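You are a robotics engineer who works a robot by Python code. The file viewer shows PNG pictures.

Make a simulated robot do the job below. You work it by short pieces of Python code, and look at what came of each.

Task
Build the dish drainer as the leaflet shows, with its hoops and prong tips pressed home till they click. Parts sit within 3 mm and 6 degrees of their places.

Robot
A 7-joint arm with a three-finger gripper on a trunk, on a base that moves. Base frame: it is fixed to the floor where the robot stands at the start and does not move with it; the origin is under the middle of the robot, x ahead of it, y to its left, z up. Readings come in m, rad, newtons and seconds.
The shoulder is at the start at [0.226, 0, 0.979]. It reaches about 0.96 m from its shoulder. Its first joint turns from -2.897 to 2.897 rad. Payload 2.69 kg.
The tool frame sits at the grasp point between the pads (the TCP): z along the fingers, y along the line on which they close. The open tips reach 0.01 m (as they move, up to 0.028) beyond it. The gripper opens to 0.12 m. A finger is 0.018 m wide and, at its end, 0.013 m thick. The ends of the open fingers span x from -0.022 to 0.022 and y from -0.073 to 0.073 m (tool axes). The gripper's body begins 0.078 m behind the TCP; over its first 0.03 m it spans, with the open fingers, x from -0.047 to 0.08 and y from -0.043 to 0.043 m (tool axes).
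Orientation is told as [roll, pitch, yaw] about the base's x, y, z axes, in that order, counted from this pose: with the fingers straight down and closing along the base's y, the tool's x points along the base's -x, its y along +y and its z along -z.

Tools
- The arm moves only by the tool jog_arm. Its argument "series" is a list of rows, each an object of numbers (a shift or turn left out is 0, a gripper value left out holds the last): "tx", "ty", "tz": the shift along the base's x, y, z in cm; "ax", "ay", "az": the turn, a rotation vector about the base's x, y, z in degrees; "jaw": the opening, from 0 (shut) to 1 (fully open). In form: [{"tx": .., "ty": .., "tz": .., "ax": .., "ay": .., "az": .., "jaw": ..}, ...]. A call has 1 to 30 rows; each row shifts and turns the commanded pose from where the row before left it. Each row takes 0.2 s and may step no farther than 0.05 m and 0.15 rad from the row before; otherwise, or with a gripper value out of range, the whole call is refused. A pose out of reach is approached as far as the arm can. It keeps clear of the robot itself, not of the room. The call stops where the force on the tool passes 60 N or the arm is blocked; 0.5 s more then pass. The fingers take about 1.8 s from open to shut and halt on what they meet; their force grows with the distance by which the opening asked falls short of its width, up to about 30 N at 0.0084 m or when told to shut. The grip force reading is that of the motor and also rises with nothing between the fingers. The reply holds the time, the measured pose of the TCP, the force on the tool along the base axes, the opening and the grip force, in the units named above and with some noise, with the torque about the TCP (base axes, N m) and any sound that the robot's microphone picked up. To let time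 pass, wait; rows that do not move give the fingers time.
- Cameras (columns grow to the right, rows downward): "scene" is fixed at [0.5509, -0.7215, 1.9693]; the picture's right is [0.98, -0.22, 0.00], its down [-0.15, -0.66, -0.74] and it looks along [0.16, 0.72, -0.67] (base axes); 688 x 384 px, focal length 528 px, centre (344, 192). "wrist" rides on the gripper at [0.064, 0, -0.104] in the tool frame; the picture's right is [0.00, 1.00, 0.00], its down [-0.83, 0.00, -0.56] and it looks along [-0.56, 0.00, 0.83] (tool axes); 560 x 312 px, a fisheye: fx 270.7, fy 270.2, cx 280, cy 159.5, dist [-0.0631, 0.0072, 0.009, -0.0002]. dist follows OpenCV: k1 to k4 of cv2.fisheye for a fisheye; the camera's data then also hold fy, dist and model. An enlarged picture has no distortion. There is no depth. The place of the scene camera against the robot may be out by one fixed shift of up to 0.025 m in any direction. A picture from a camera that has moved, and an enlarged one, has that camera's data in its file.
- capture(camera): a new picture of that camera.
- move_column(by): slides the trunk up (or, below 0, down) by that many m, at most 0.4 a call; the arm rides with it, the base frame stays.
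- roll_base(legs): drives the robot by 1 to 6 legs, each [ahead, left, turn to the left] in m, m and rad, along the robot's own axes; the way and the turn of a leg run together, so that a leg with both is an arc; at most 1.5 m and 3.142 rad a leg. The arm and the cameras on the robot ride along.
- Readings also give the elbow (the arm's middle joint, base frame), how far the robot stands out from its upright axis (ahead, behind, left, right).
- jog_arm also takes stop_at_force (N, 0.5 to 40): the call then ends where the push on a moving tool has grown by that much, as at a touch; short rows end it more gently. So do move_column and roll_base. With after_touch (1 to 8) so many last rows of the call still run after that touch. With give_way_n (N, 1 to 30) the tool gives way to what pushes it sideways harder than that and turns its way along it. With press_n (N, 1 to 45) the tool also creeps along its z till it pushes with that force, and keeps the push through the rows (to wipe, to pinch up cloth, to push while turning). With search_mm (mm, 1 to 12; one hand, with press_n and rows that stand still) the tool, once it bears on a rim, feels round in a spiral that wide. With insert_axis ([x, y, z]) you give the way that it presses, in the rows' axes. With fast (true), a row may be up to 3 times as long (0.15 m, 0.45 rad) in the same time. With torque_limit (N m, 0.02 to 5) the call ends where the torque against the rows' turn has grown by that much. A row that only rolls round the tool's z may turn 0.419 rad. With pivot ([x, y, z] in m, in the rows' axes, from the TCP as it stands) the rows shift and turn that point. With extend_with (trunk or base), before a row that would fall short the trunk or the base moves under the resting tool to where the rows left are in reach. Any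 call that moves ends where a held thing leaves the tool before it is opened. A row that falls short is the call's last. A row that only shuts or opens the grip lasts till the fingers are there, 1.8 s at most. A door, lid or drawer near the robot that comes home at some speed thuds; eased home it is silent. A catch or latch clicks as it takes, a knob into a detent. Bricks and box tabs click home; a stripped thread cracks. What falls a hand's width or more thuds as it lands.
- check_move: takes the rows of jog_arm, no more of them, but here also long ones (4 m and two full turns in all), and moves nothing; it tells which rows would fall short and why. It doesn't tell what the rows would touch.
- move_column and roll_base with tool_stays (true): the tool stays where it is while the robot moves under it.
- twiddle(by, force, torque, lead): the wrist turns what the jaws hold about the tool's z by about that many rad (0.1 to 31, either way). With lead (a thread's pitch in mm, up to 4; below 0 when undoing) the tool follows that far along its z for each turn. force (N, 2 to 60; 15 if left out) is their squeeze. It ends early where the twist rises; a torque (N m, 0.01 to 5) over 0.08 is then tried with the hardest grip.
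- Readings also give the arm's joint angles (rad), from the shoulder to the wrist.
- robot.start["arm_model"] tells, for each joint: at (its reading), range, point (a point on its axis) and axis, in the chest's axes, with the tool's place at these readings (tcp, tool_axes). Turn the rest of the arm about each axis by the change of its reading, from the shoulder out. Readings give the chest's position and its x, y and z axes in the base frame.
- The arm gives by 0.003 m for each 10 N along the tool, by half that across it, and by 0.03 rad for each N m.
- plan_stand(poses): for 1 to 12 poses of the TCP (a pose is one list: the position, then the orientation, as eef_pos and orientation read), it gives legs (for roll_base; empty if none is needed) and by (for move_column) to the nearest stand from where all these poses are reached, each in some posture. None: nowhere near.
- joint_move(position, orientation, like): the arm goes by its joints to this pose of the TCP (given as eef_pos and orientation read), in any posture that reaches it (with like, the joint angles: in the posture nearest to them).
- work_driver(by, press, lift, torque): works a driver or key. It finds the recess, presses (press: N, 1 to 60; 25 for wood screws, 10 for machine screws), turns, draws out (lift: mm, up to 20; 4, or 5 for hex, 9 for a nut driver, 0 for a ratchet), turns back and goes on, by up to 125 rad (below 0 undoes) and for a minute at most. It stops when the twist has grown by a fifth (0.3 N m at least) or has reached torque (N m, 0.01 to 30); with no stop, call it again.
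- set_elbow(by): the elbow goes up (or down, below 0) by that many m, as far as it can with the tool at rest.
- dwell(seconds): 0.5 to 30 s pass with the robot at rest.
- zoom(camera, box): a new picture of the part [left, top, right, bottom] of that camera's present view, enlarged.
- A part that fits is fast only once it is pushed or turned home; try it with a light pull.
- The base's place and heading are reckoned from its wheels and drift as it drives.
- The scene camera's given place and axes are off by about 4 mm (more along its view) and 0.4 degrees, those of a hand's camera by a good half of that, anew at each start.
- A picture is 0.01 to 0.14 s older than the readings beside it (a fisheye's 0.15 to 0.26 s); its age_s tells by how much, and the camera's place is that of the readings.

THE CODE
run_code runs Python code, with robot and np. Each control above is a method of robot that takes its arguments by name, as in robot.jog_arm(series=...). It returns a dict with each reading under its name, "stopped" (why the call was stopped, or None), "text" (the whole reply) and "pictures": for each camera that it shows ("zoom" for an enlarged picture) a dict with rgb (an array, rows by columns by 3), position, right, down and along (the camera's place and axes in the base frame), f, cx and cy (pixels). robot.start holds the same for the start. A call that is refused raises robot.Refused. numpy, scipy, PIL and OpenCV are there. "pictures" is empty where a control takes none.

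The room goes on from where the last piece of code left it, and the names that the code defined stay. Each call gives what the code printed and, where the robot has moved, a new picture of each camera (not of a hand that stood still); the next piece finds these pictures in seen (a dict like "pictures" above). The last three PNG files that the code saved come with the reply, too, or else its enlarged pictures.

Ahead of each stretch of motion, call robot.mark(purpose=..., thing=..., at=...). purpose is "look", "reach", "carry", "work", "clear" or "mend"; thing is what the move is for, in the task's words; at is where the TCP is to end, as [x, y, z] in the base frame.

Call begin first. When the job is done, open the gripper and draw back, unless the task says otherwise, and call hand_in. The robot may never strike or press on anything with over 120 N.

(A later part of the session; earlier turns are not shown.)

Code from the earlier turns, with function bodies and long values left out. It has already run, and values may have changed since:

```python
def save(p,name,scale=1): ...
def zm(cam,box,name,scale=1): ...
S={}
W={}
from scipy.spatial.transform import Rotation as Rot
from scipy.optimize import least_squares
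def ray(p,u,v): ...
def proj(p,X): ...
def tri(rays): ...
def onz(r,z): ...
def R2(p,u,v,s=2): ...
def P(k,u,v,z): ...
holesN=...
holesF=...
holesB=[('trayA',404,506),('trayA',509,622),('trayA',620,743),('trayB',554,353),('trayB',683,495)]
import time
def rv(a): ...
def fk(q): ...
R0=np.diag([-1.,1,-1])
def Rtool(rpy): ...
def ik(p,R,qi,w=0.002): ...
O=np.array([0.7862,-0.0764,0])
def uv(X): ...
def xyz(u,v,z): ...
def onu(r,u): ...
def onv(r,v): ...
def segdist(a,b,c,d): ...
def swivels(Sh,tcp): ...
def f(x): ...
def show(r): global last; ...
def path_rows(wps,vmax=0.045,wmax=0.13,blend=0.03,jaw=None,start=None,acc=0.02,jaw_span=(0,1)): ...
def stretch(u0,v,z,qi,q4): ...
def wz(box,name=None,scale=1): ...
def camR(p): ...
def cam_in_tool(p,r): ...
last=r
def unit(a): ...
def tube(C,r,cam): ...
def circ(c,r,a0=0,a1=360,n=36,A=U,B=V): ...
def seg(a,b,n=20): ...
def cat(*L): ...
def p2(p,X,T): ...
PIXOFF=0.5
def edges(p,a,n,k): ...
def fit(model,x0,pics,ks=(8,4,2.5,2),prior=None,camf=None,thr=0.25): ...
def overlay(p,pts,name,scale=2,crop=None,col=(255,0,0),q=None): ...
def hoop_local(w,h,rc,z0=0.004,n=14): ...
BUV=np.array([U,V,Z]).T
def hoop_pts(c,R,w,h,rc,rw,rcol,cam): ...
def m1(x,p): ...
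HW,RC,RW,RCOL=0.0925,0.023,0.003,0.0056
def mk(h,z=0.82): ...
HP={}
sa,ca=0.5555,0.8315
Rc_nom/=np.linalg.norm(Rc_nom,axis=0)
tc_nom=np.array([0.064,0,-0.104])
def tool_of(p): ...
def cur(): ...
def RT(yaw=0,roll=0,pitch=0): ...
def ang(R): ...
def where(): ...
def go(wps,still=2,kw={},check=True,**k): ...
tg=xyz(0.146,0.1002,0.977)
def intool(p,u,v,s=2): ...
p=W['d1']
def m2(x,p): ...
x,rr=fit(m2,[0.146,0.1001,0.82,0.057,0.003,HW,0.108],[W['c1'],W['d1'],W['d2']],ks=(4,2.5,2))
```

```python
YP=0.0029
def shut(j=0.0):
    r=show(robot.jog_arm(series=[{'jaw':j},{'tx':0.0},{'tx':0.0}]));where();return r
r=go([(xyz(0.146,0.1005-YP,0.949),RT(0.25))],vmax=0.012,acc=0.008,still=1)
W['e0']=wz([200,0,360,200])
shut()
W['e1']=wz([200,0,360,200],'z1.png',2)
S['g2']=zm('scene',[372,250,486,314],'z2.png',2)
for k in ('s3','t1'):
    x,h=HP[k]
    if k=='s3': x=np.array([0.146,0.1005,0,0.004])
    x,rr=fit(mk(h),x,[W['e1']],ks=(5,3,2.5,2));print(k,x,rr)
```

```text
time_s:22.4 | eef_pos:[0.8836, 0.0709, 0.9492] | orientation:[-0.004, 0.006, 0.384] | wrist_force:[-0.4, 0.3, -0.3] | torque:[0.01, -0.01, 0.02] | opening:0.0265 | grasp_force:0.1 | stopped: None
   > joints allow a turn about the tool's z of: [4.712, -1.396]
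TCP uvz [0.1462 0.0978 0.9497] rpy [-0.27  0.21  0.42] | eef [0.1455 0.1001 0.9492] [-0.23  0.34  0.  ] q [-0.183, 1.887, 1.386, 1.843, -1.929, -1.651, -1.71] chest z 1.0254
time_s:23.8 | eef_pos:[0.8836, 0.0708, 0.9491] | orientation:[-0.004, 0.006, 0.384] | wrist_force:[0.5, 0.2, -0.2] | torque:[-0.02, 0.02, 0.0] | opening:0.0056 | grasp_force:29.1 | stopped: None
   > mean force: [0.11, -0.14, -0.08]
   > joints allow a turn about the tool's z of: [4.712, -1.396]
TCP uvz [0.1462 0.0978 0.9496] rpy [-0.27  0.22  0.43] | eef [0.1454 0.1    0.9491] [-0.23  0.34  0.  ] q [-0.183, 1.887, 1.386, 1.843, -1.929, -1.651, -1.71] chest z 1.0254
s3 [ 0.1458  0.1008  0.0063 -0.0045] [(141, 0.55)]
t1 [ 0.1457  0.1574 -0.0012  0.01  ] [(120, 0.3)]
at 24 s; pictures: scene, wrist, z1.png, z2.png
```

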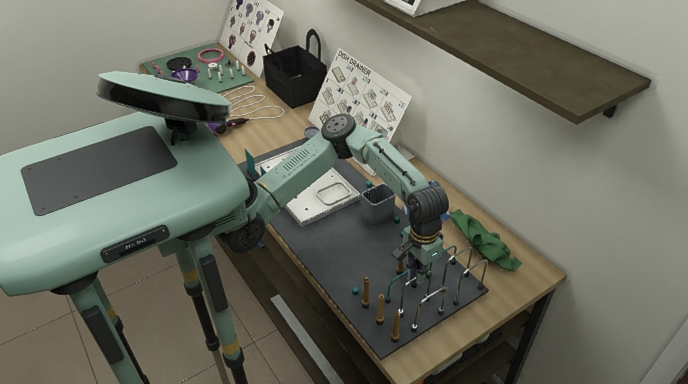

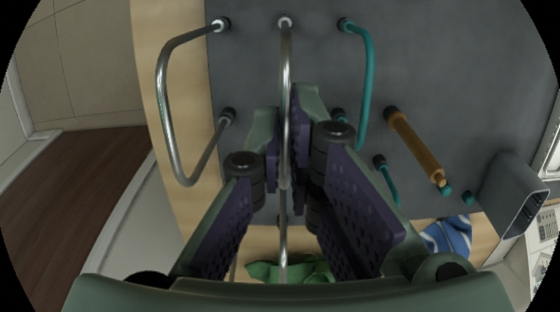

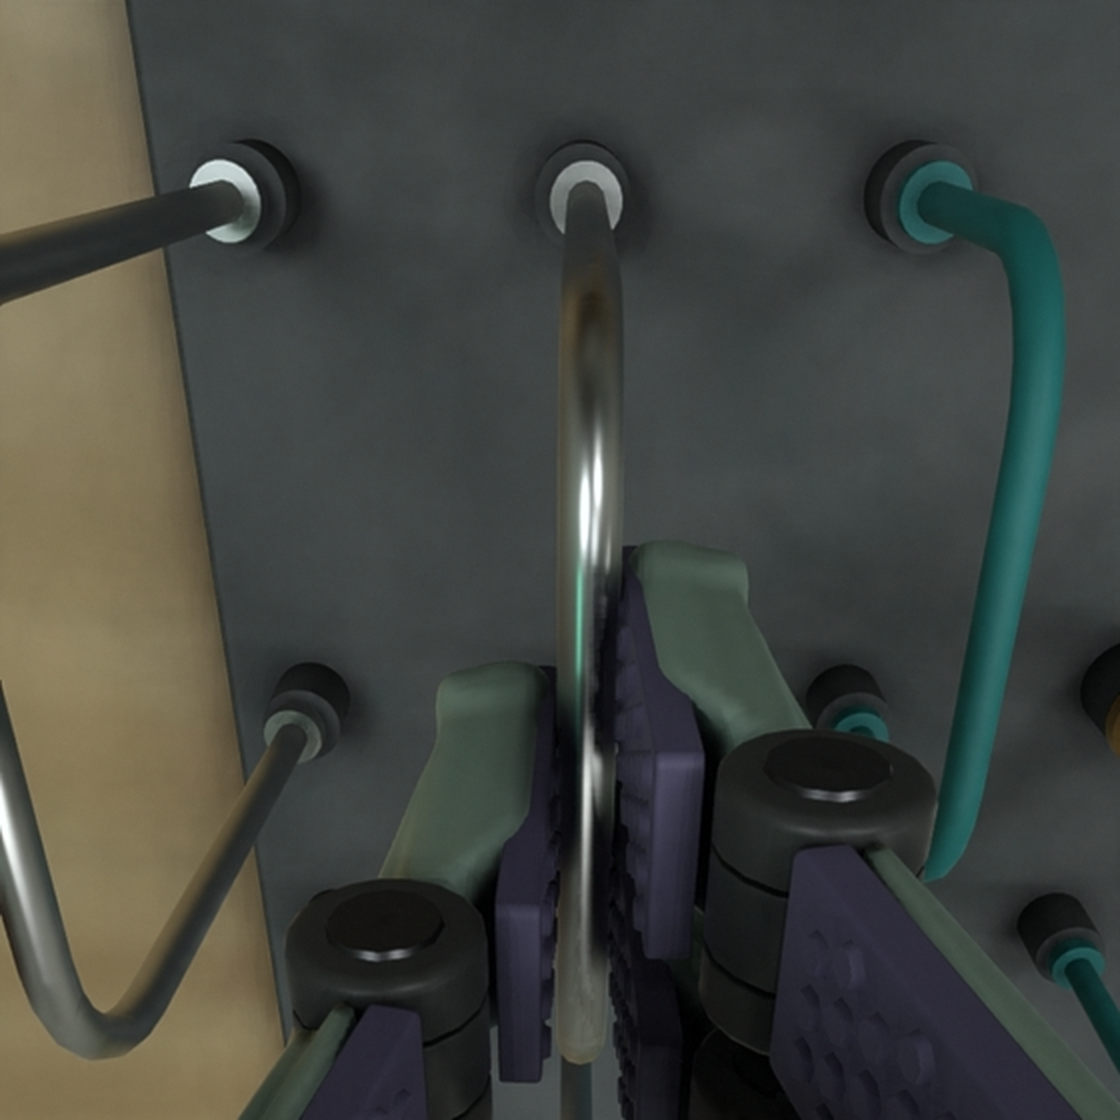

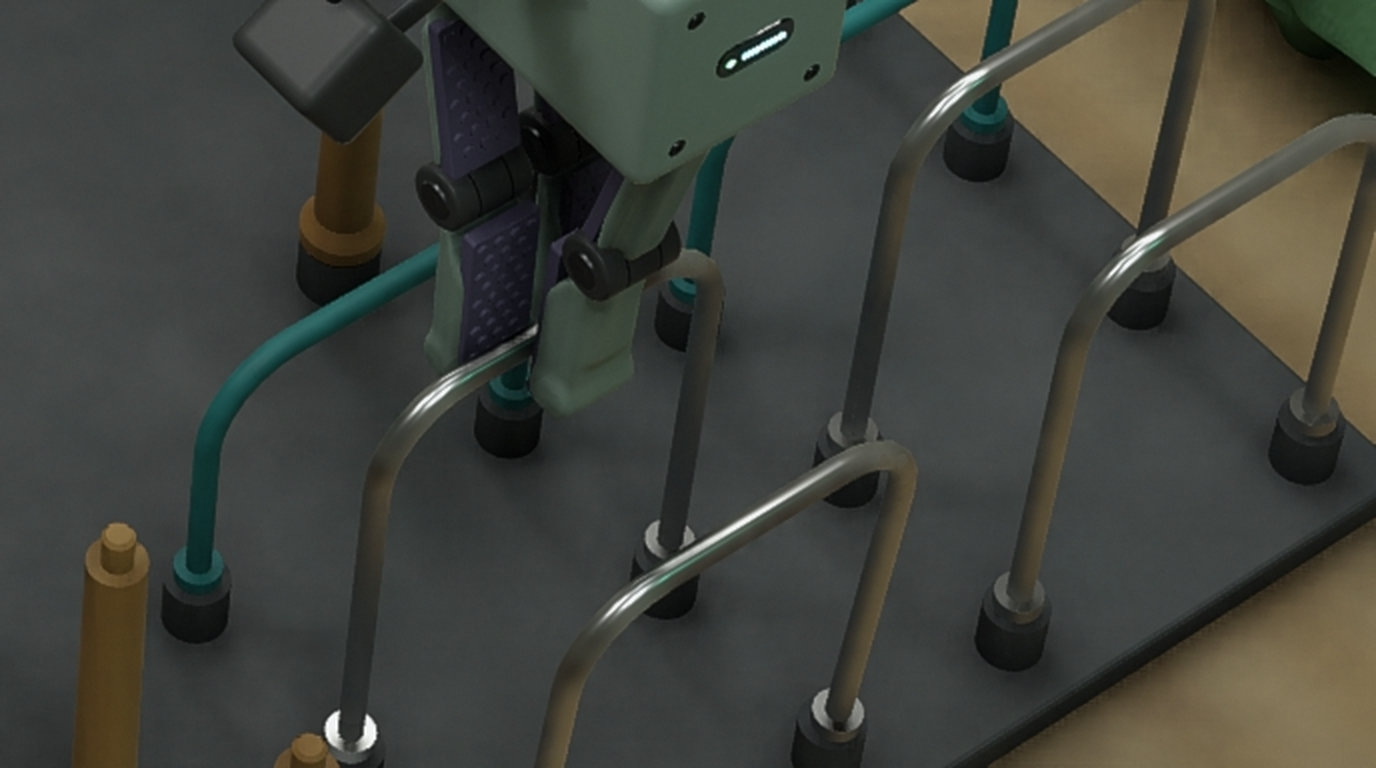

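```python
def camadj(p,d):
    q=dict(p);R=rv(d[3:6])
    q['position']=np.array(p['position'])+d[:3]
    for k in ('right','down','along'): q[k]=R@np.array(p[k])
    return q
def blob(p,u,v,rad):
    """centroid of a dark blob near u,v (native px)"""
    g=p['rgb'].astype(float).mean(2)
    for it in range(3):
        x0,y0=int(u-rad),int(v-rad);x0=max(x0,0);y0=max(y0,0)
        sub=g[y0:int(v+rad)+1,x0:int(u+rad)+1];bg=np.percentile(sub,75);lo=sub.min()
        wt=np.clip((bg-sub)/(bg-lo)-0.25,0,0.4)
        yy,xx=np.mgrid[:sub.shape[0],:sub.shape[1]]
        u=x0+(wt*xx).sum()/wt.sum()+PIXOFF;v=y0+(wt*yy).sum()/wt.sum()+PIXOFF
    return np.array([u,v])
def tray_pts(t):
    # t: u,v of near hole 0, z, yaw, pitch, width, big du, big dv0, big pitch, dish dv
    R=rv([0,0,t[3]]);L=[(0,-i*t[4]) for i in range(7)]+[(t[5],-i*t[4]) for i in range(7)]+[(t[6],t[7]-i*t[8]) for i in range(4)]+[(t[6],t[9])]
    L=np.c_[np.array(L),np.zeros(19)]@R.T+t[:3];return O+L@BUV.T
OBS=[]
for i,h in enumerate(holesN+holesF+holesB): OBS.append((S[h[0]],i,blob(S[h[0]],h[1]/2,h[2]/2,14 if i>=14 else 10)))
overlay(W['c3'],None,'z1.png',4,(400,380,560,560))
p=W['c3']
for i,(a,b) in {6:(943,932),5:(993,932),4:(1043,932),3:(1092,932),13:(809,1068),12:(852,1068),11:(895,1068),10:(937,1068),9:(980,1068),8:(1023,1068),7:(1065,1069),18:(896,806),17:(1024,806)}.items():
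    OBS.append((p,i,blob(p,a/2,b/2,10 if i>=14 else 7)))
col=[('h2',523,391,'t1',-1),('h1',387,432,'t3',-1),('h1',675,270,'t3',1),('h1',828,412,'t2',1),('h4',1096,352,'s2',1),('h4',803,537,'s2',-1),('h3',840,338,'s1',-1),('h3',1161,136,'s1',1)]
def f(x):
    TP=tray_pts(x[6:16]);r=[]
    for p,i,uvp in OBS:
        q=camadj(p,x[:6]) if p['f']>3000 else p
        r+=list(proj(q,TP[i])-uvp)
    for k,a,b,h,s_ in col:
        hx=HP[h][0];X=xyz(hx[0]+s_*HW/2,hx[1]+s_*HW/2*0.003,0.821)
        r+=list((proj(camadj(S[k],x[:6]),X)-[a/2,b/2])*0.5)
    return np.r_[r,x[:3]/0.02,x[3:6]/0.007,(x[11]-HW)/0.0003]
s=least_squares(f,np.r_[np.zeros(6),0.16,0.84,0.825,0,0.0295,0.0925,-0.065,-0.01,0.063,-0.266],x_scale=1e-3)
DS=s.x[:6];TR=s.x[6:];print(DS,TR);print(s.fun.round(1))
```

```text
[-0.0221 -0.0141  0.0271  0.0096  0.0059  0.01  ] [ 0.1551  0.8461  0.8291  0.0043  0.03    0.0926 -0.065  -0.011   0.064  -0.2711]
[-0.3 -0.5 -0.3 -0.3 -0.2 -0.3 -0.  -0.2  0.  -0.1  0.3 -0.   0.3  0.1 -0.4 -0.1 -0.3  0.1 -0.2  0.1 -0.1  0.2  0.2  0.3  0.2  0.4  0.3  0.5 -0.1  0.   0.
  0.   0.1  0.1  0.3  0.1  0.4  0.1  0.3  0.4  0.4  0.4  0.3  0.4  0.4  0.4  0.2  0.4  0.4  0.4  0.4  0.4  0.3  0.4  0.3  0.4  0.2  0.5 -3.8 -4.5  0.6 -0.
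  0.5  0.1 -0.5 -0.6 -0.1 -0.7 -0.5 -0.3 -0.1 -0.4  0.4 -0.   0.1 -0.3 -0.1  0.6 -0.1  1.  -1.1 -0.7  1.4  1.4  0.8  1.4  0.2]
at 24 s; pictures: z1.png
```

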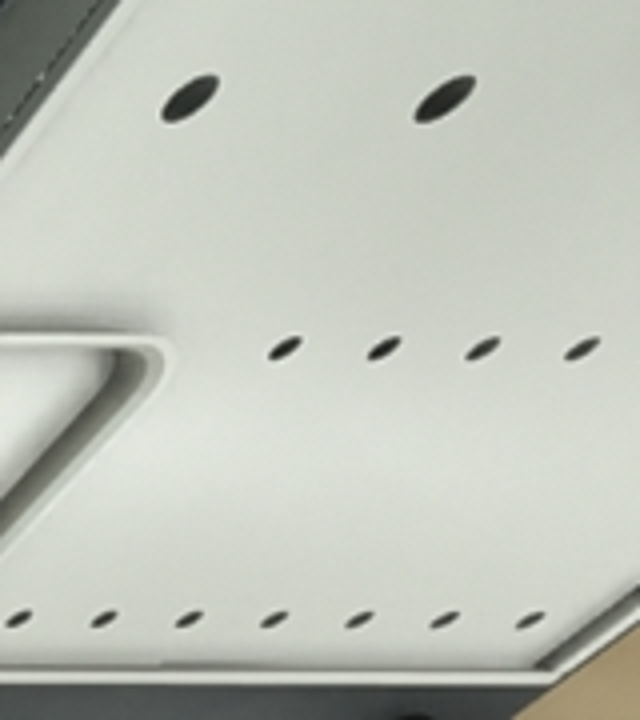

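```python
robot.mark(purpose='carry',thing='first steel hoop',at=xyz(0.2014,0.843,0.96).tolist())
p0,R_=cur();a=uv(p0)
r=go([(xyz(a[0],a[1],1.08),None),(xyz(0.19,0.54,1.08),RT(0.25)),(xyz(0.198,0.70,1.035),RT(0.25))],blend=[0.035,0.06],acc=0.012,still=3)
W['f1']=wz([100,0,460,200],'z1.png',2)
W['f2']=wz([280,0,460,160],'z2.png',2)
S['g3']=zm('scene',[260,115,374,179],'z3.png',2)
```

```text
time_s:28.5 | eef_pos:[0.7056, 0.6489, 1.0355] | orientation:[0.004, -0.002, 0.376] | wrist_force:[0.2, 0.6, 0.5] | torque:[0.0, 0.0, 0.01] | opening:0.0056 | grasp_force:28.7 | stopped: None
   > mean force: [0.19, 0.3, -0.92]
   > joints allow a turn about the tool's z of: [3.316, -0.349]
TCP uvz [0.1974 0.6994 1.0355] rpy [ 0.15 -0.08 -0.27] | eef [0.197  0.7027 1.0355] [ 0.23 -0.11 -0.46] q [-1.56, 1.908, 1.204, 1.724, -1.972, -1.857, -0.283] chest z 1.0258
at 29 s; pictures: scene, wrist, z1.png, z2.png, z3.png
```

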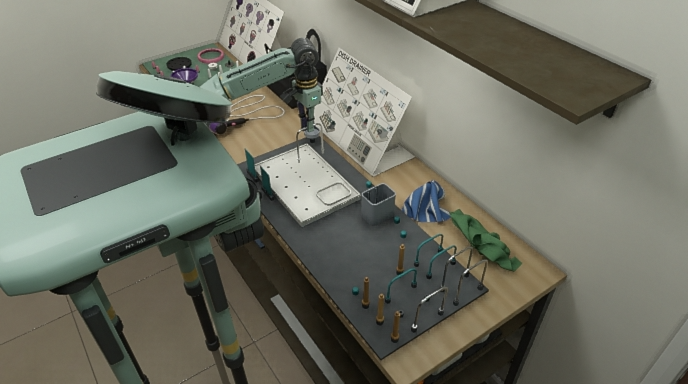

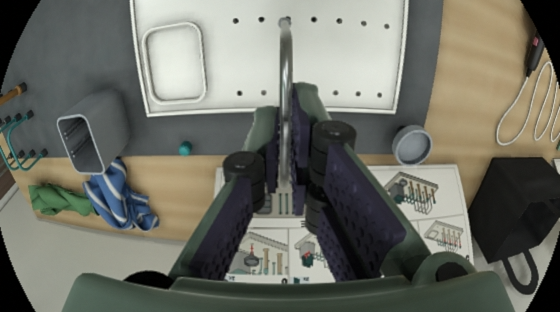

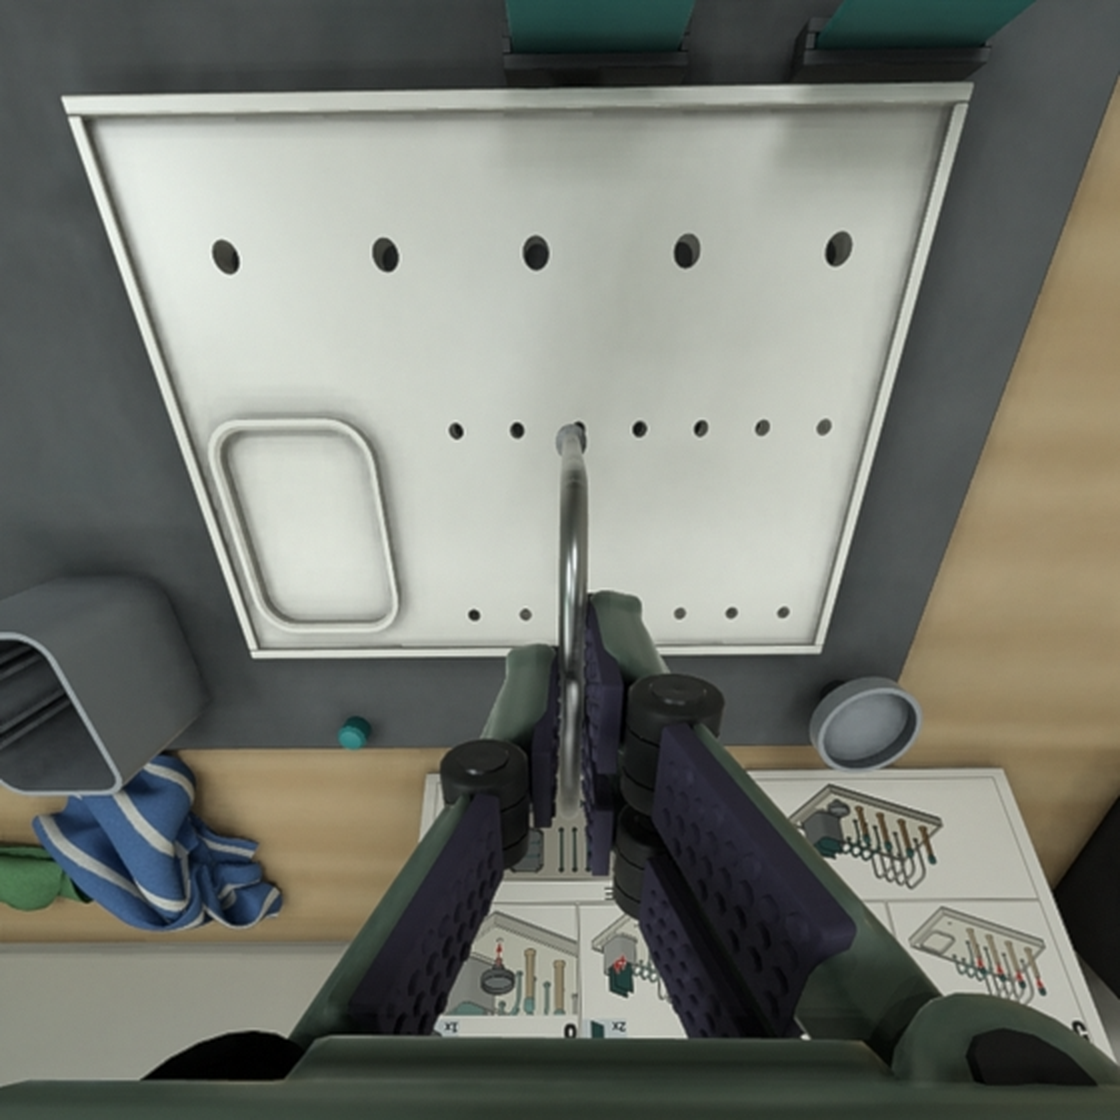

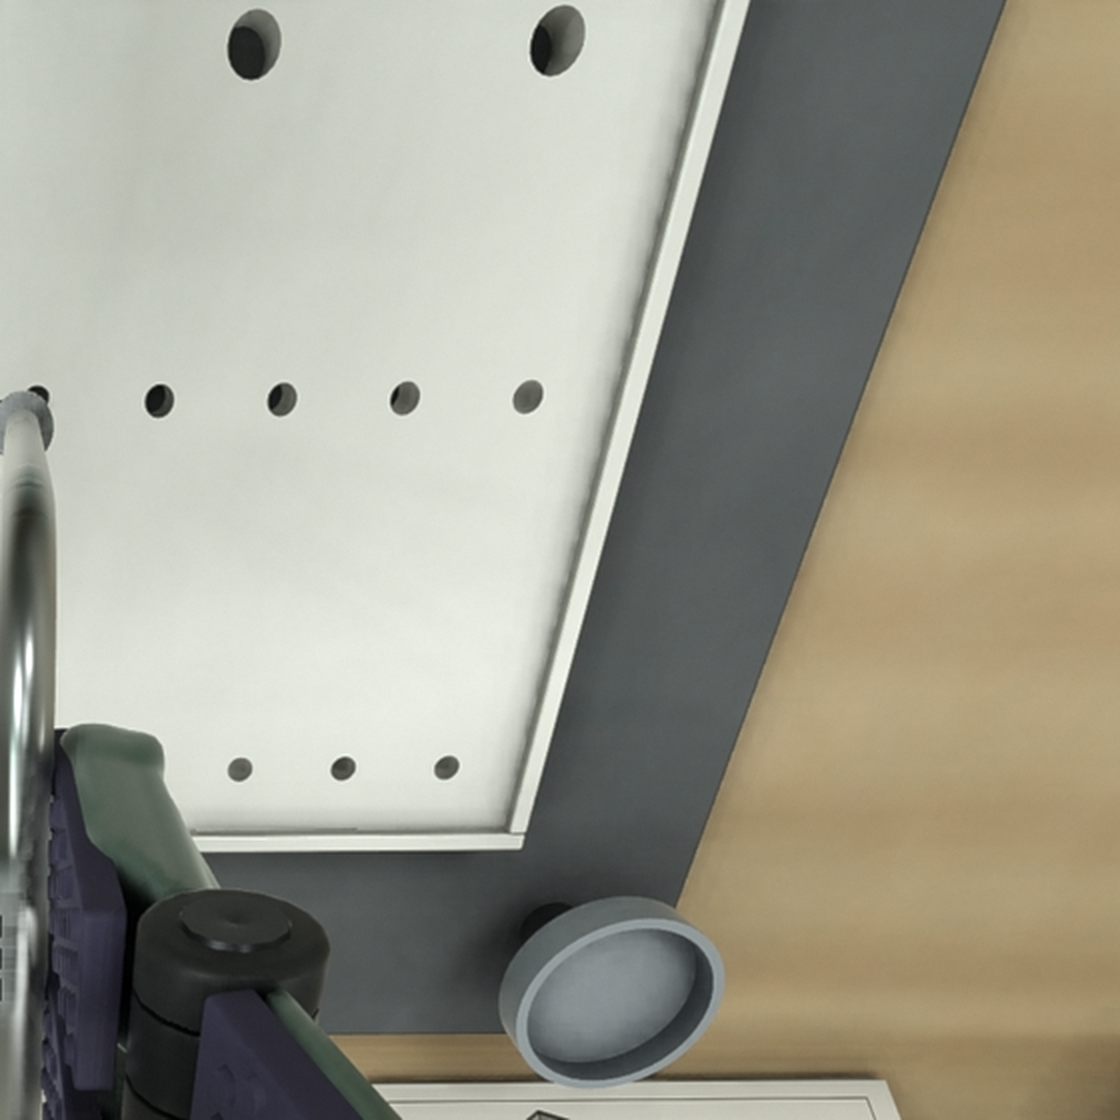

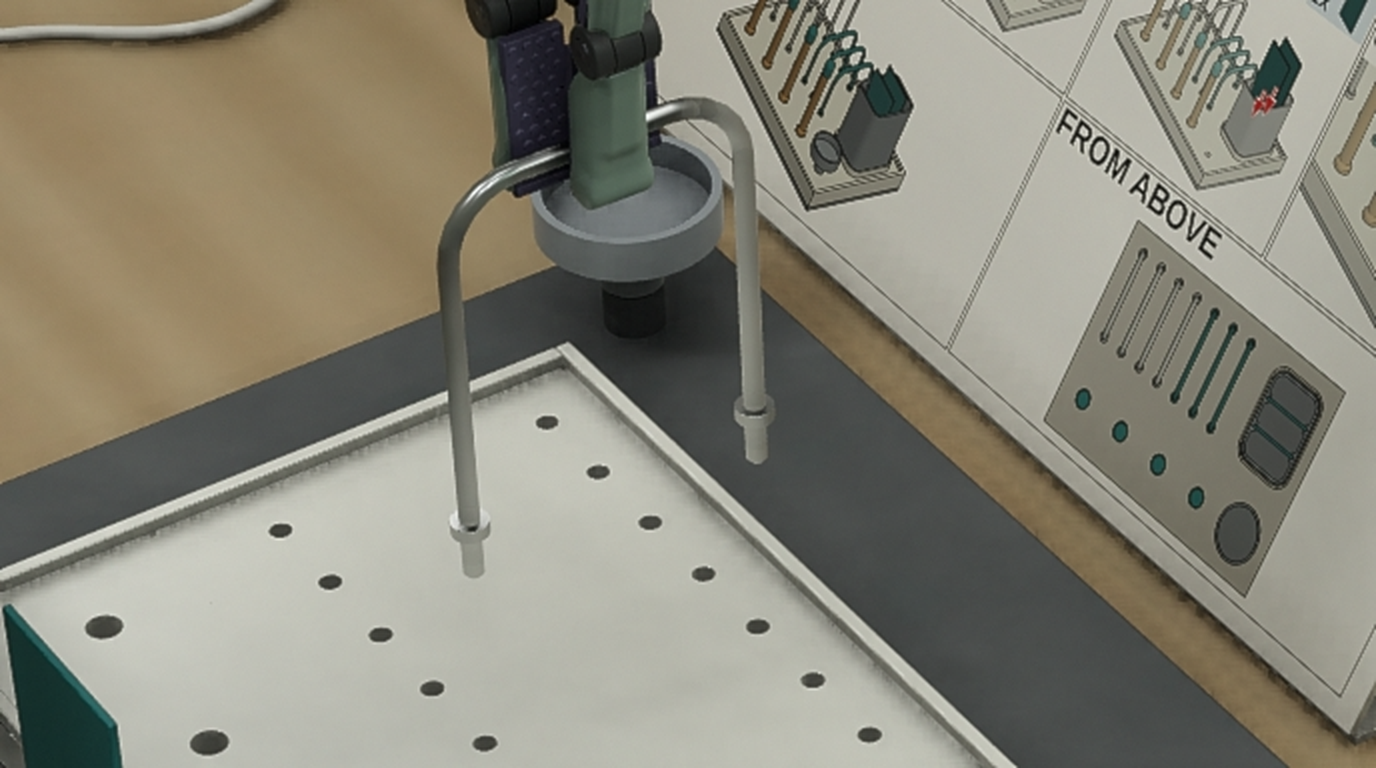

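```python
def meas_circ(p,u,v,z,r,ks=(3,2,1.5),q=None,free_r=True):
    """centre pixel of a level circle near pixel u,v (native)"""
    q=q or p
    c0=onz(ray(q,u,v),z)
    m=lambda x,pp: circ(c0+np.array([x[0],x[1],0]),x[2] if free_r else r,n=32)
    x,rr=fit(m,[0,0,r],[p],ks=ks,camf=lambda x,pp:q,prior=np.array([1,1,0.001]))
    return proj(q,c0+np.array([x[0],x[1],0])),x[2],rr[0]
OB=[]  # (picture, view name, feature, pixel)
def addc(p,view,feat,u,v,z,r,s=2,ks=(3,2,1.5)):
    q=camadj(p,DS) if view=='S' else p
    c,rad,rr=meas_circ(p,u/s,v/s,z,r,ks,q);OB.append((p,view,feat,c));return round(rad*1000,2),rr[1]
zt=0.835
print([addc(S[h[0]],'S',i,h[1],h[2],zt,0.0034 if i<14 else 0.0055) for i,h in enumerate(holesN+holesF+holesB)])
print([addc(W['c3'],'c',i,a,b,zt,0.0034 if i<14 else 0.0055,ks=(2,1.5)) for i,(a,b) in {6:(943,932),5:(993,932),4:(1043,932),3:(1092,932),13:(809,1068),12:(852,1068),11:(895,1068),10:(937,1068),9:(980,1068),8:(1023,1068),7:(1065,1069),18:(896,806),17:(1024,806)}.items()])
print([addc(W['f1'],'f',i,a,b,zt,0.0034 if i<14 else 0.0055,ks=(2,1.5)) for i,(a,b) in {6:(456,430),5:(517,430),3:(640,428),2:(701,428),1:(762,427),0:(823,427),13:(474,615),12:(525,614),9:(680,613),8:(731,612),7:(783,612),18:(226,256),17:(385,254),16:(536,252),15:(687,250),14:(838,248)}.items()])
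print([addc(W['f2'],'f',i,a,b,zt,0.0034 if i<14 else 0.0055) for i,(a,b) in {3:(159,400),2:(282,399),1:(405,398),0:(528,396),9:(240,769),8:(343,768),7:(446,767),15:(254,44),14:(558,40)}.items()])
# stud tops and tip tops
st_=[('pA',S['h2'],'S',263,157),('pB',S['h2'],'S',443,355),('pC',S['h3'],'S',633,170),('pD',S['h1'],'S',213,241),
('pC',W['a1'],'a',293,160),('pB',W['a1'],'a',617,160),('pA',W['a1'],'a',940,163),
('pC',W['b2'],'b',249,381),('pB',W['b2'],'b',521,383),('pA',W['b2'],'b',793,385),('pD',W['b1'],'b',984,758)]
print([addc(p,vw,k,a,b,0.92,0.003,ks=(2,1.5)) for k,p,vw,a,b in st_])
overlay(W['c2'],None,'z1.png',2);overlay(W['d2'],None,'z2.png',2)
```

```text
[(np.float64(3.15), 0.06), (np.float64(3.16), 0.03), (np.float64(3.17), 0.05), (np.float64(3.2), 0.03), (np.float64(3.18), 0.03), (np.float64(3.18), 0.03), (np.float64(3.19), 0.03), (np.float64(3.15), 0.05), (np.float64(3.16), 0.04), (np.float64(3.17), 0.06), (np.float64(3.17), 0.05), (np.float64(3.2), 0.05), (np.float64(3.21), 0.09), (np.float64(3.19), 0.03), (np.float64(5.28), 0.03), (np.float64(5.31), 0.04), (np.float64(5.31), 0.03), (np.float64(5.33), 0.03), (np.float64(5.32), 0.07)]
[(np.float64(2.95), 0.08), (np.float64(2.92), 0.07), (np.float64(3.02), 0.07), (np.float64(3.0), 0.07), (np.float64(2.95), 0.05), (np.float64(2.96), 0.05), (np.float64(2.97), 0.05), (np.float64(3.01), 0.05), (np.float64(3.04), 0.04), (np.float64(3.1), 0.04), (np.float64(3.1), 0.06), (np.float64(5.01), 0.04), (np.float64(5.0), 0.05)]
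[(np.float64(2.93), 0.04), (np.float64(2.85), 0.03), (np.float64(2.88), 0.04), (np.float64(3.0), 0.03), (np.float64(3.06), 0.06), (np.float64(3.01), 0.04), (np.float64(2.74), 0.04), (np.float64(2.89), 0.06), (np.float64(2.85), 0.06), (np.float64(2.8), 0.04), (np.float64(2.81), 0.05), (np.float64(5.11), 0.04), (np.float64(5.1), 0.03), (np.float64(5.12), 0.04), (np.float64(5.16), 0.05), (np.float64(5.16), 0.03)]
[(np.float64(3.25), 0.05), (np.float64(3.29), 0.04), (np.float64(3.32), 0.03), (np.float64(3.33), 0.04), (np.float64(3.27), 0.02), (np.float64(3.23), 0.02), (np.float64(3.24), 0.03), (np.float64(5.34), 0.02), (np.float64(5.34), 0.06)]
[(np.float64(3.52), 0.16), (np.float64(2.9), 0.21), (np.float64(2.81), 0.15), (np.float64(3.53), 0.12), (np.float64(3.15), 0.37), (np.float64(3.55), 0.31), (np.float64(2.78), 0.19), (np.float64(3.14), 0.33), (np.float64(3.16), 0.21), (np.float64(3.2), 0.37), (np.float64(3.53), 0.12)]
at 29 s; pictures: z1.png, z2.png
```

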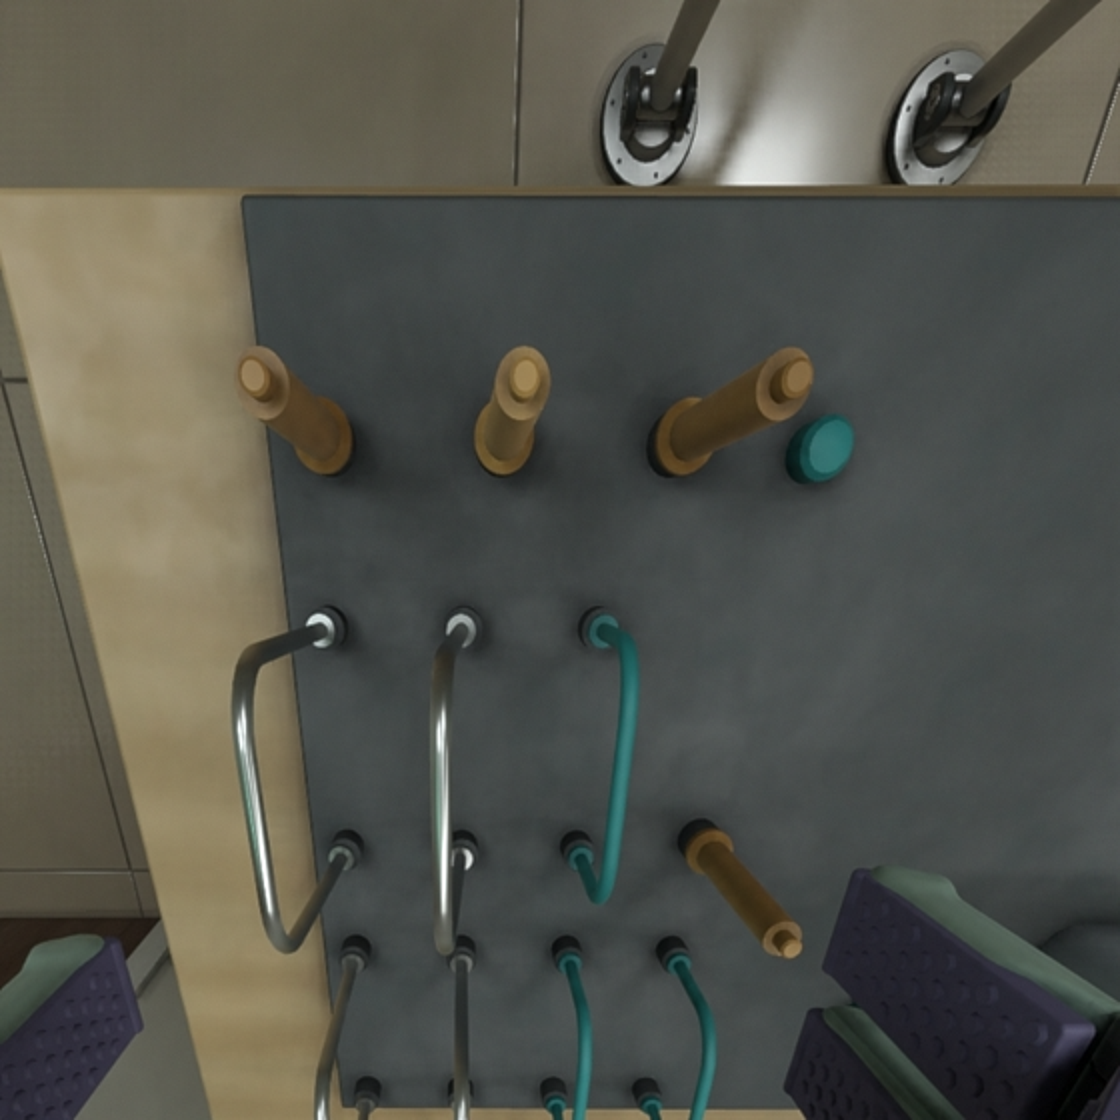

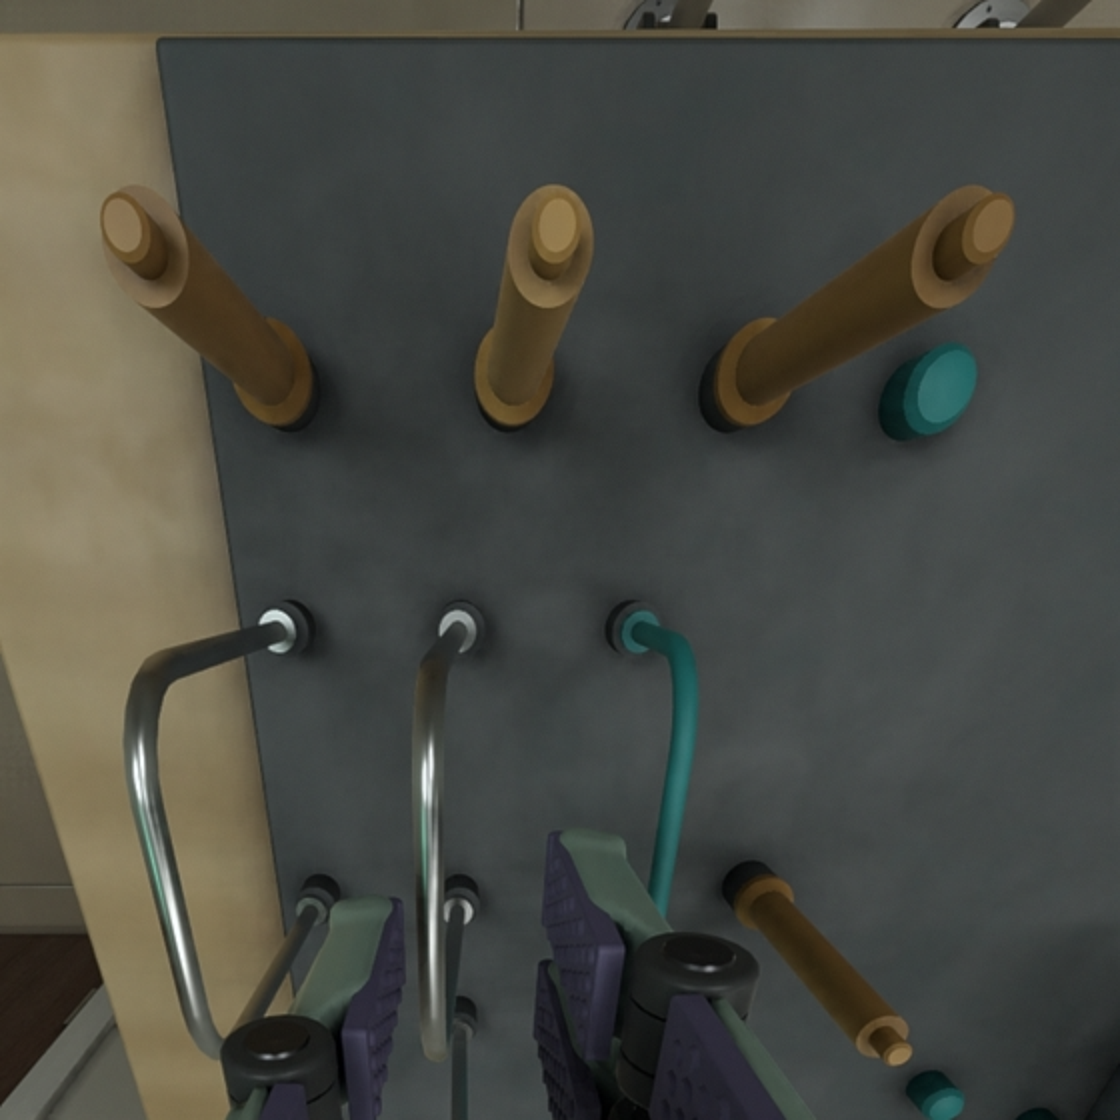

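```python
OB=[o+(0.15,) for o in OB if not isinstance(o[2],str)]
def addp(p,view,feat,u,v,s=2,sig=0.6): OB.append((p,view,feat,np.array([u,v])/s,sig))
for k,p,vw,a,b in st_+[('pC',W['c2'],'c',255,377),('pB',W['c2'],'c',524,378),('pA',W['c2'],'c',796,379),('pD',W['c2'],'c',791,945),('pC',W['d2'],'d',122,224),('pB',W['d2'],'d',557,226),('pA',W['d2'],'d',992,228),('pD',W['d2'],'d',898,1053)]: addp(p,vw,k,a,b)
for k,p,vw,a,b in [('c1',S['h2'],'S',131,287),('c1',W['b2'],'b',826,450),('c1',W['c2'],'c',829,447),('c1',W['d2'],'d',946,386),('c2',S['cup'],'S',948,676),('c2',W['d2'],'d',942,1102),('c4',S['cup'],'S',532,78),('c4',W['f1'],'f',353,736)]: addp(p,vw,k,a,b,sig=0.8)
# collars by fixed-radius circle fits
def addcol(p,view,feat,u,v,s=2):
    q=camadj(p,DS) if view=='S' else p
    c,rad,rr=meas_circ(p,u/s,v/s,0.823,RCOL,(2.5,2,1.5),q,False);OB.append((p,view,feat,c,0.35));return (c*s-[u,v]).round(1).tolist()
print([addcol(*a) for a in [(S['h2'],'S','t1n',523,389),(S['h1'],'S','t3n',387,430),(S['h1'],'S','t3f',675,270),(S['h1'],'S','t2f',828,412),(S['h3'],'S','s1n',840,336),(S['h3'],'S','s1f',1161,134),(S['h4'],'S','s2n',803,535),(S['h4'],'S','s2f',1096,352),
(W['a1'],'a','t1n',532,425),(W['a1'],'a','s1n',178,421),(W['a1'],'a','s1f',157,702),(W['a1'],'a','t1f',459,701),(W['b1'],'b','t1n',692,254),(W['b1'],'b','s1n',246,251),(W['b1'],'b','s1f',278,609),(W['b1'],'b','t1f',655,611),
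(W['d1'],'d','t1n',884,189),(W['d1'],'d','s1n',241,188),(W['d1'],'d','s1f',302,682),(W['e1'],'e','t1n',936,202),(W['e1'],'e','s1n',227,201),(W['e1'],'e','s1f',293,734)]])
for k in ('s1','t1','s2','t2','t3'):
    hx=HP[k][0]
    for sn,s_ in (('n',-1),('f',1)):
        a=proj(W['c1'],xyz(hx[0]+s_*HW/2,hx[1]+s_*HW/2*hx[3],0.82));print(k+sn,addcol(W['c1'],'c',k+sn,a[0],a[1],1),end=' ')
print()
def wristadj(p,mount,dv=None,frame=None):
    t,R=tool_of(p)
    if dv is not None: t=t+dv[:3];R=rv(dv[3:6])@R
    if frame is not None: Rz=rv([0,0,frame[2]]);t=Rz@(t-O)+O+np.array([frame[0],frame[1],0]);R=Rz@R
    Rc=R@rv(mount[3:6])@Rc_nom;q=dict(p);q['position']=t+R@(tc_nom+mount[:3]);q['right'],q['down'],q['along']=Rc.T
    return q
def BA(OB,views,sigp=0.0007,sigr=0.0015,verbose=True):
    feats=sorted({o[2] for o in OB if isinstance(o[2],str)})
    F0=np.array([tri([ray(camadj(o[0],DS) if o[1]=='S' else o[0],*o[3]) for o in OB if o[2]==k])[0] if sum(o[2]==k for o in OB)>1 else onz(ray([o for o in OB if o[2]==k][0][0],*[o for o in OB if o[2]==k][0][3]),0.82) for k in feats])
    nv=len(views)
    def unpack(x): return x[:6],x[6:12],x[12:22],x[22:25],x[25:25+6*nv].reshape(-1,6),x[25+6*nv:].reshape(-1,3)
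    def f(x,det=False):
        ds,mt,tr,fr,dv,F=unpack(x);TP=tray_pts(tr);r=[];cache={}
        for p,vw,k,px,sg in OB:
            if id(p) not in cache: cache[id(p)]=camadj(p,ds) if vw=='S' else wristadj(p,mt,dv[views.index(vw)],fr if vw in ('a','b') else None)
            X=F[feats.index(k)] if isinstance(k,str) else TP[k]
            r.append((proj(cache[id(p)],X)-px)/sg)
        if det: return r
        r=np.concatenate(r);r=np.sign(r)*2*np.sqrt(np.log1p((r/2)**2))
        cz=np.array([F[i,2] for i,k in enumerate(feats) if k[0] in 'st' and len(k)==3])
        return np.r_[r,ds[:3]/0.02,ds[3:]/0.007,(mt[:3]-[-0.0004,-0.0029,0])/[0.001,0.0007,0.001],mt[3:]/0.004,fr/[0.005,0.005,0.005],(dv/np.r_[[sigp]*3,[sigr]*3]).ravel(),(cz-cz.mean())/0.0003]
    x0=np.r_[DS,np.zeros(6),TR,np.zeros(3),np.zeros(6*nv),F0.ravel()]
    s=least_squares(f,x0,x_scale=1e-3,max_nfev=30)
    ds,mt,tr,fr,dv,F=unpack(s.x)
    if verbose:
        print('cost',s.cost,'scene',ds,'\nmount',mt,'\ntray',tr,'\nframe',fr);
        for v_,d in zip(views,dv): print(v_,(BUV.T@d[:3]*1000).round(2),(BUV.T@d[3:]*1000).round(1))
        for k,X in zip(feats,F): print(k,uv(X),end='; ')
        r=f(s.x,True);print('\nworst',sorted([(round(float(np.linalg.norm(a)),1),o[1],o[2]) for a,o in zip(r,OB)],key=lambda t:-t[0])[:8])
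    return ds,mt,tr,fr,dict(zip(views,dv)),dict(zip(feats,F))
t0=time.time();res=BA(OB,list('abcdef'));print(time.time()-t0)
```

```text
[[-0.4, -4.9], [-0.5, -2.5], [-0.8, -4.4], [0.2, -6.0], [0.5, 1.1], [1.2, 0.6], [0.5, -2.7], [2.5, -5.6], [0.9, -0.6], [0.3, 1.7], [0.8, 0.7], [2.6, 2.7], [0.8, 1.3], [-0.4, 0.2], [-0.7, 1.5], [0.5, 2.7], [-1.0, 0.6], [-0.3, 0.6], [-1.5, 2.3], [0.2, 0.9], [-1.9, 0.5], [-0.3, 3.0]]
s1n [-0.3, -0.7] s1f [-0.4, 0.7] t1n [0.2, -0.3] t1f [0.3, 1.1] s2n [0.0, -0.2] s2f [-0.1, 0.1] t2n [0.1, -0.4] t2f [-0.0, 0.3] t3n [-0.1, -0.6] t3f [0.0, 0.2] 
cost 30.866675866788086 scene [-0.0098  0.0076  0.0031  0.0067  0.0069  0.011 ] 
mount [-0.0004 -0.0029  0.      0.0041 -0.0023 -0.0005] 
tray [ 0.153   0.821   0.8337  0.0059  0.029   0.09   -0.0631 -0.01    0.062  -0.262 ] 
frame [0.0036 0.0039 0.0045]
a [0.45 1.4  0.26] [ 0.5  0.3 -1.3]
b [-0.36 -1.35  0.36] [-0.1 -0.8  1.6]
c [-0.36  0.17 -0.83] [-0.6  0.3 -0.3]
d [ 0.06 -0.3  -0.4 ] [-0.4  0.3  0.8]
e [-0.02 -0.13  0.1 ] [ 0.1  0.1 -1.3]
f [0.24 0.19 0.5 ] [-0.1 -0.6  0.5]
c1 [0.0439 0.2216 0.8289]; c2 [0.2992 0.332  0.8033]; c4 [0.3316 0.5584 0.8267]; pA [0.042  0.172  0.9275]; pB [0.0423 0.1098 0.9278]; pC [0.0426 0.0478 0.9279]; pD [0.1859 0.209  0.927 ]; s1f [0.1904 0.0422 0.83  ]; s1n [0.1002 0.0417 0.83  ]; s2f [0.3343 0.0439 0.8301]; s2n [0.2442 0.0433 0.83  ]; t1f [0.1898 0.1511 0.83  ]; t1n [0.0996 0.1507 0.83  ]; t2f [0.3338 0.1519 0.83  ]; t2n [0.2438 0.1515 0.83  ]; t3f [0.3336 0.206  0.83  ]; t3n [0.2434 0.2055 0.83  ]; 
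worst [(2.7, 'c', 'pD'), (2.6, 'f', 'c4'), (1.5, 'b', 'pC'), (1.4, 'a', 'pC'), (1.3, 'c', 'pA'), (1.2, 'a', 'pB'), (1.2, 'c', 'pC'), (1.2, 'd', 'pC')]
23.064587593078613
at 29 s; pictures: none, as the robot has not moved
```

```python
DS,MT,TR,FR,DV,FE=res
HW=0.090;TP=tray_pts(TR);ZT=TR[2];YAW=np.degrees(TR[3])
HR=[0.0033]*14+[0.00535]*5
def holes_model(idx): 
    M=cat(*[circ(TP[i],HR[i],n=20) for i in idx]);return lambda x,p:M
def sc_(p): return camadj(p,DS)
def locate(pics,idx,ks=(6,3,2,1.5),d0=None):
    """real pose error of the hand, from the tray's holes"""
    x,rr=fit(holes_model(idx),np.zeros(6) if d0 is None else d0,pics,ks=ks,camf=lambda x,p:wristadj(p,MT,x),prior=np.r_[[0.003]*3,[0.008]*3])
    return x,rr
def hoop_full(c,R,h,rc,cam,pin=0.013,ct=0.003,rw=RW,rcol=RCOL,rp=RW,scene=True,top=True):
    L=hoop_local(HW,h,rc,z0=0.008)
    X,T=tube(c+L@R.T,rw,cam)
    keep=np.tile((np.abs(L[:,0])>0.024)|(L[:,2]<h-0.01),2)
    if not scene: keep=np.tile((L[:,0]<-0.012),2)
    out=[(X[keep],T[keep])]
    for s_ in ((-1,1) if scene else (-1,)):
        b=c+R@np.array([s_*HW/2,0,0])
        v_=R.T@(cam-b);a0=np.degrees(np.arctan2(v_[1],v_[0]))
        if scene:
            out.append(circ(b,rcol,a0+90,a0+130,4,R[:,0],R[:,1]));out.append(circ(b,rcol,a0-130,a0-90,4,R[:,0],R[:,1]))
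            out.append(circ(b-ct*R[:,2],rcol,a0-90,a0+90,12,R[:,0],R[:,1]))
            out.append(tube(seg(b-R[:,2]*(ct+0.006),b-R[:,2]*(ct+pin-0.0015),6)[0],rp,cam))
            out.append(circ(b-(ct+pin)*R[:,2],rp-0.0006,a0-60,a0+60,6,R[:,0],R[:,1]))
        else: out.append(circ(b,rcol,50,310,22,R[:,0],R[:,1]))
    return cat(*out)
W['f3']=wz([245,0,325,90])
dF,rr=locate([W['f1'],W['f2']],[0,1,2,3,5,6,7,8,9,12,13,14,15,16,17,18]);print(dF,rr)
def cf(x,p): return sc_(p) if p['f']>3000 else wristadj(p,MT,dF)
def m3(x,p): return hoop_full(xyz(*x[:3]),BUV@rv(x[3:6]),x[6],x[7],np.array(p['position']),pin=x[8],ct=x[9],rw=x[10],rcol=x[11],rp=x[12],scene=p['f']>3000)
t,R=tool_of(W['f1']);a=uv(t+R@[0,YP,0.9496-0.83])
x0=np.r_[a,0,0,-0.005,0.105,0.0225,0.013,0.003,0.003,0.0055,0.003]
x,rr=fit(m3,x0,[S['g3'],W['f3'],W['f2']],ks=(8,5,3,2,1.5),camf=cf,prior=np.r_[[0.02]*3,[0.1]*3,[0.01]*7]);print(x0,'\n',x,rr)
q=cf(x,S['g3']);overlay(S['g3'],m3(x,q)[0],'z1.png',4,(200,30,410,300),q=q)
q=cf(x,W['f3']);overlay(W['f3'],m3(x,q)[0],'z2.png',2,q=q)
```

```text
[ 0.0001  0.0003  0.0006 -0.0002 -0.0007  0.0005] [(320, 0.35), (179, 0.07)]
[ 0.1976  0.7026  0.9159  0.      0.     -0.005   0.105   0.0225  0.013   0.003   0.003   0.0055  0.003 ] 
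 [ 0.1985  0.702   0.9161 -0.0047 -0.0004 -0.0066  0.104   0.0214  0.0183  0.0009  0.0029  0.005   0.0031] [(164, 0.24), (29, 0.95), (41, 0.8)]
at 29 s; pictures: z1.png, z2.png
```

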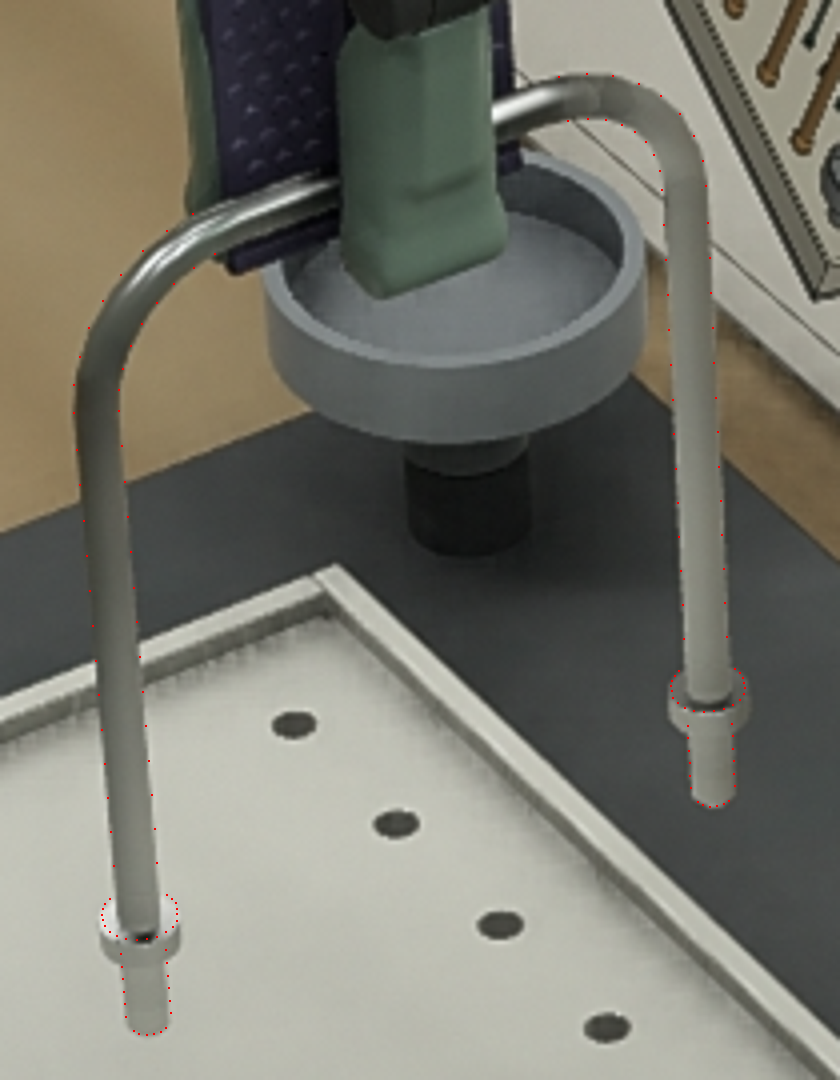

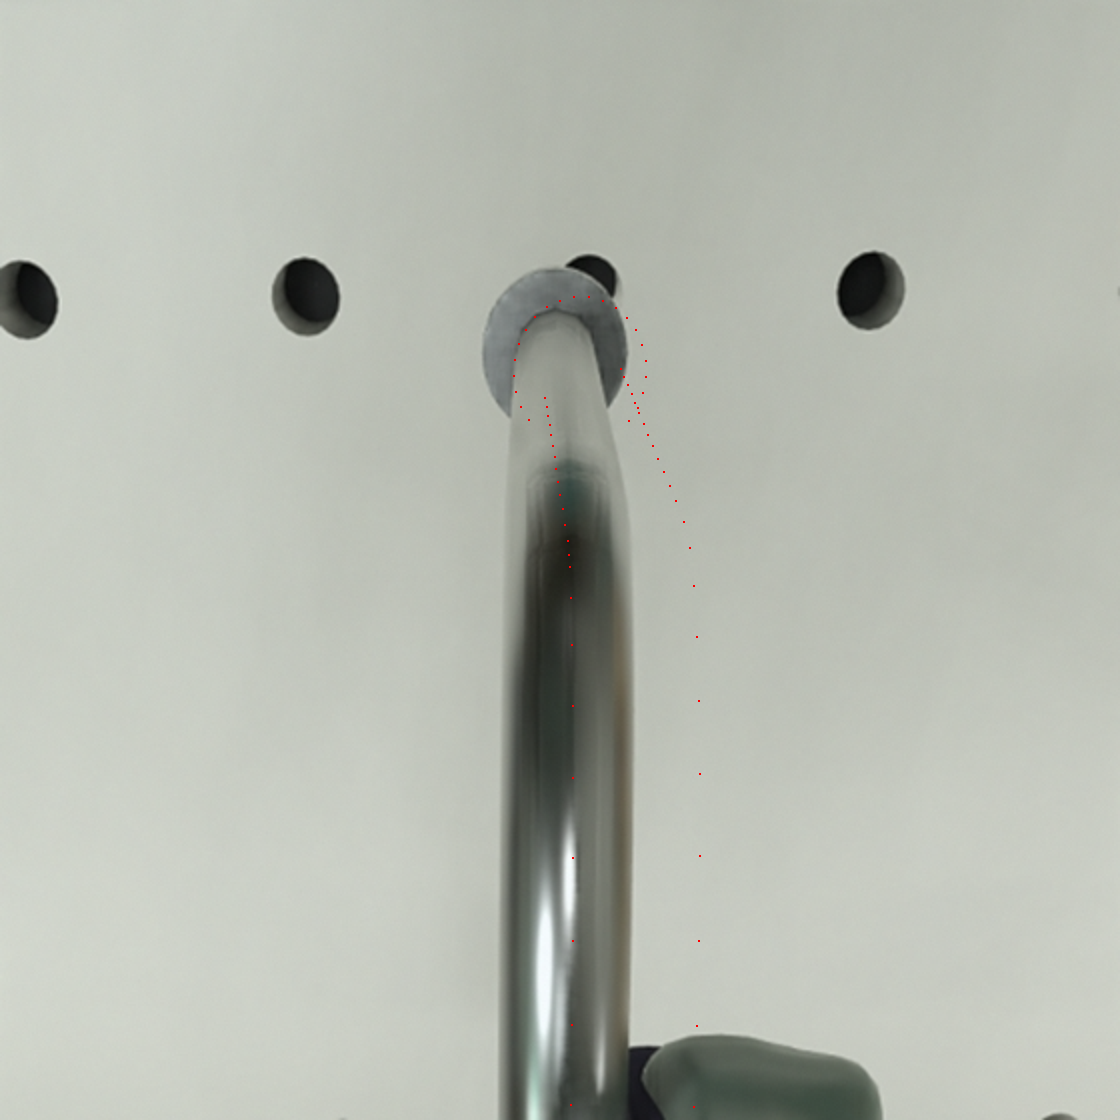

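```python
a=uv(t+R@[0,0,0.9496-0.83])
x0=np.r_[a,0,0,-0.005,0.106,0.0215,0.014,0.0035,0.003,0.0055,0.003]
x,rr=fit(m3,x0,[S['g3'],W['f3'],W['f2']],ks=(8,5,3,2,1.5),camf=cf,prior=np.r_[[0.02]*3,[0.1]*3,[0.003]*7]);print(x0,'\n',x,rr)
q=cf(x,S['g3']);overlay(S['g3'],m3(x,q)[0],'z1.png',4,(200,30,410,300),q=q)
q=cf(x,W['f3']);overlay(W['f3'],m3(x,q)[0],'z2.png',2,q=q)
xh=x
```

```text
[ 0.1975  0.6997  0.9159  0.      0.     -0.005   0.106   0.0215  0.014   0.0035  0.003   0.0055  0.003 ] 
 [ 0.1971  0.6999  0.9169  0.0077 -0.0047 -0.0084  0.1059  0.0222  0.0187 -0.0004  0.003   0.0055  0.003 ] [(162, 0.21), (68, 0.27), (39, 0.19)]
at 29 s; pictures: z1.png, z2.png
```

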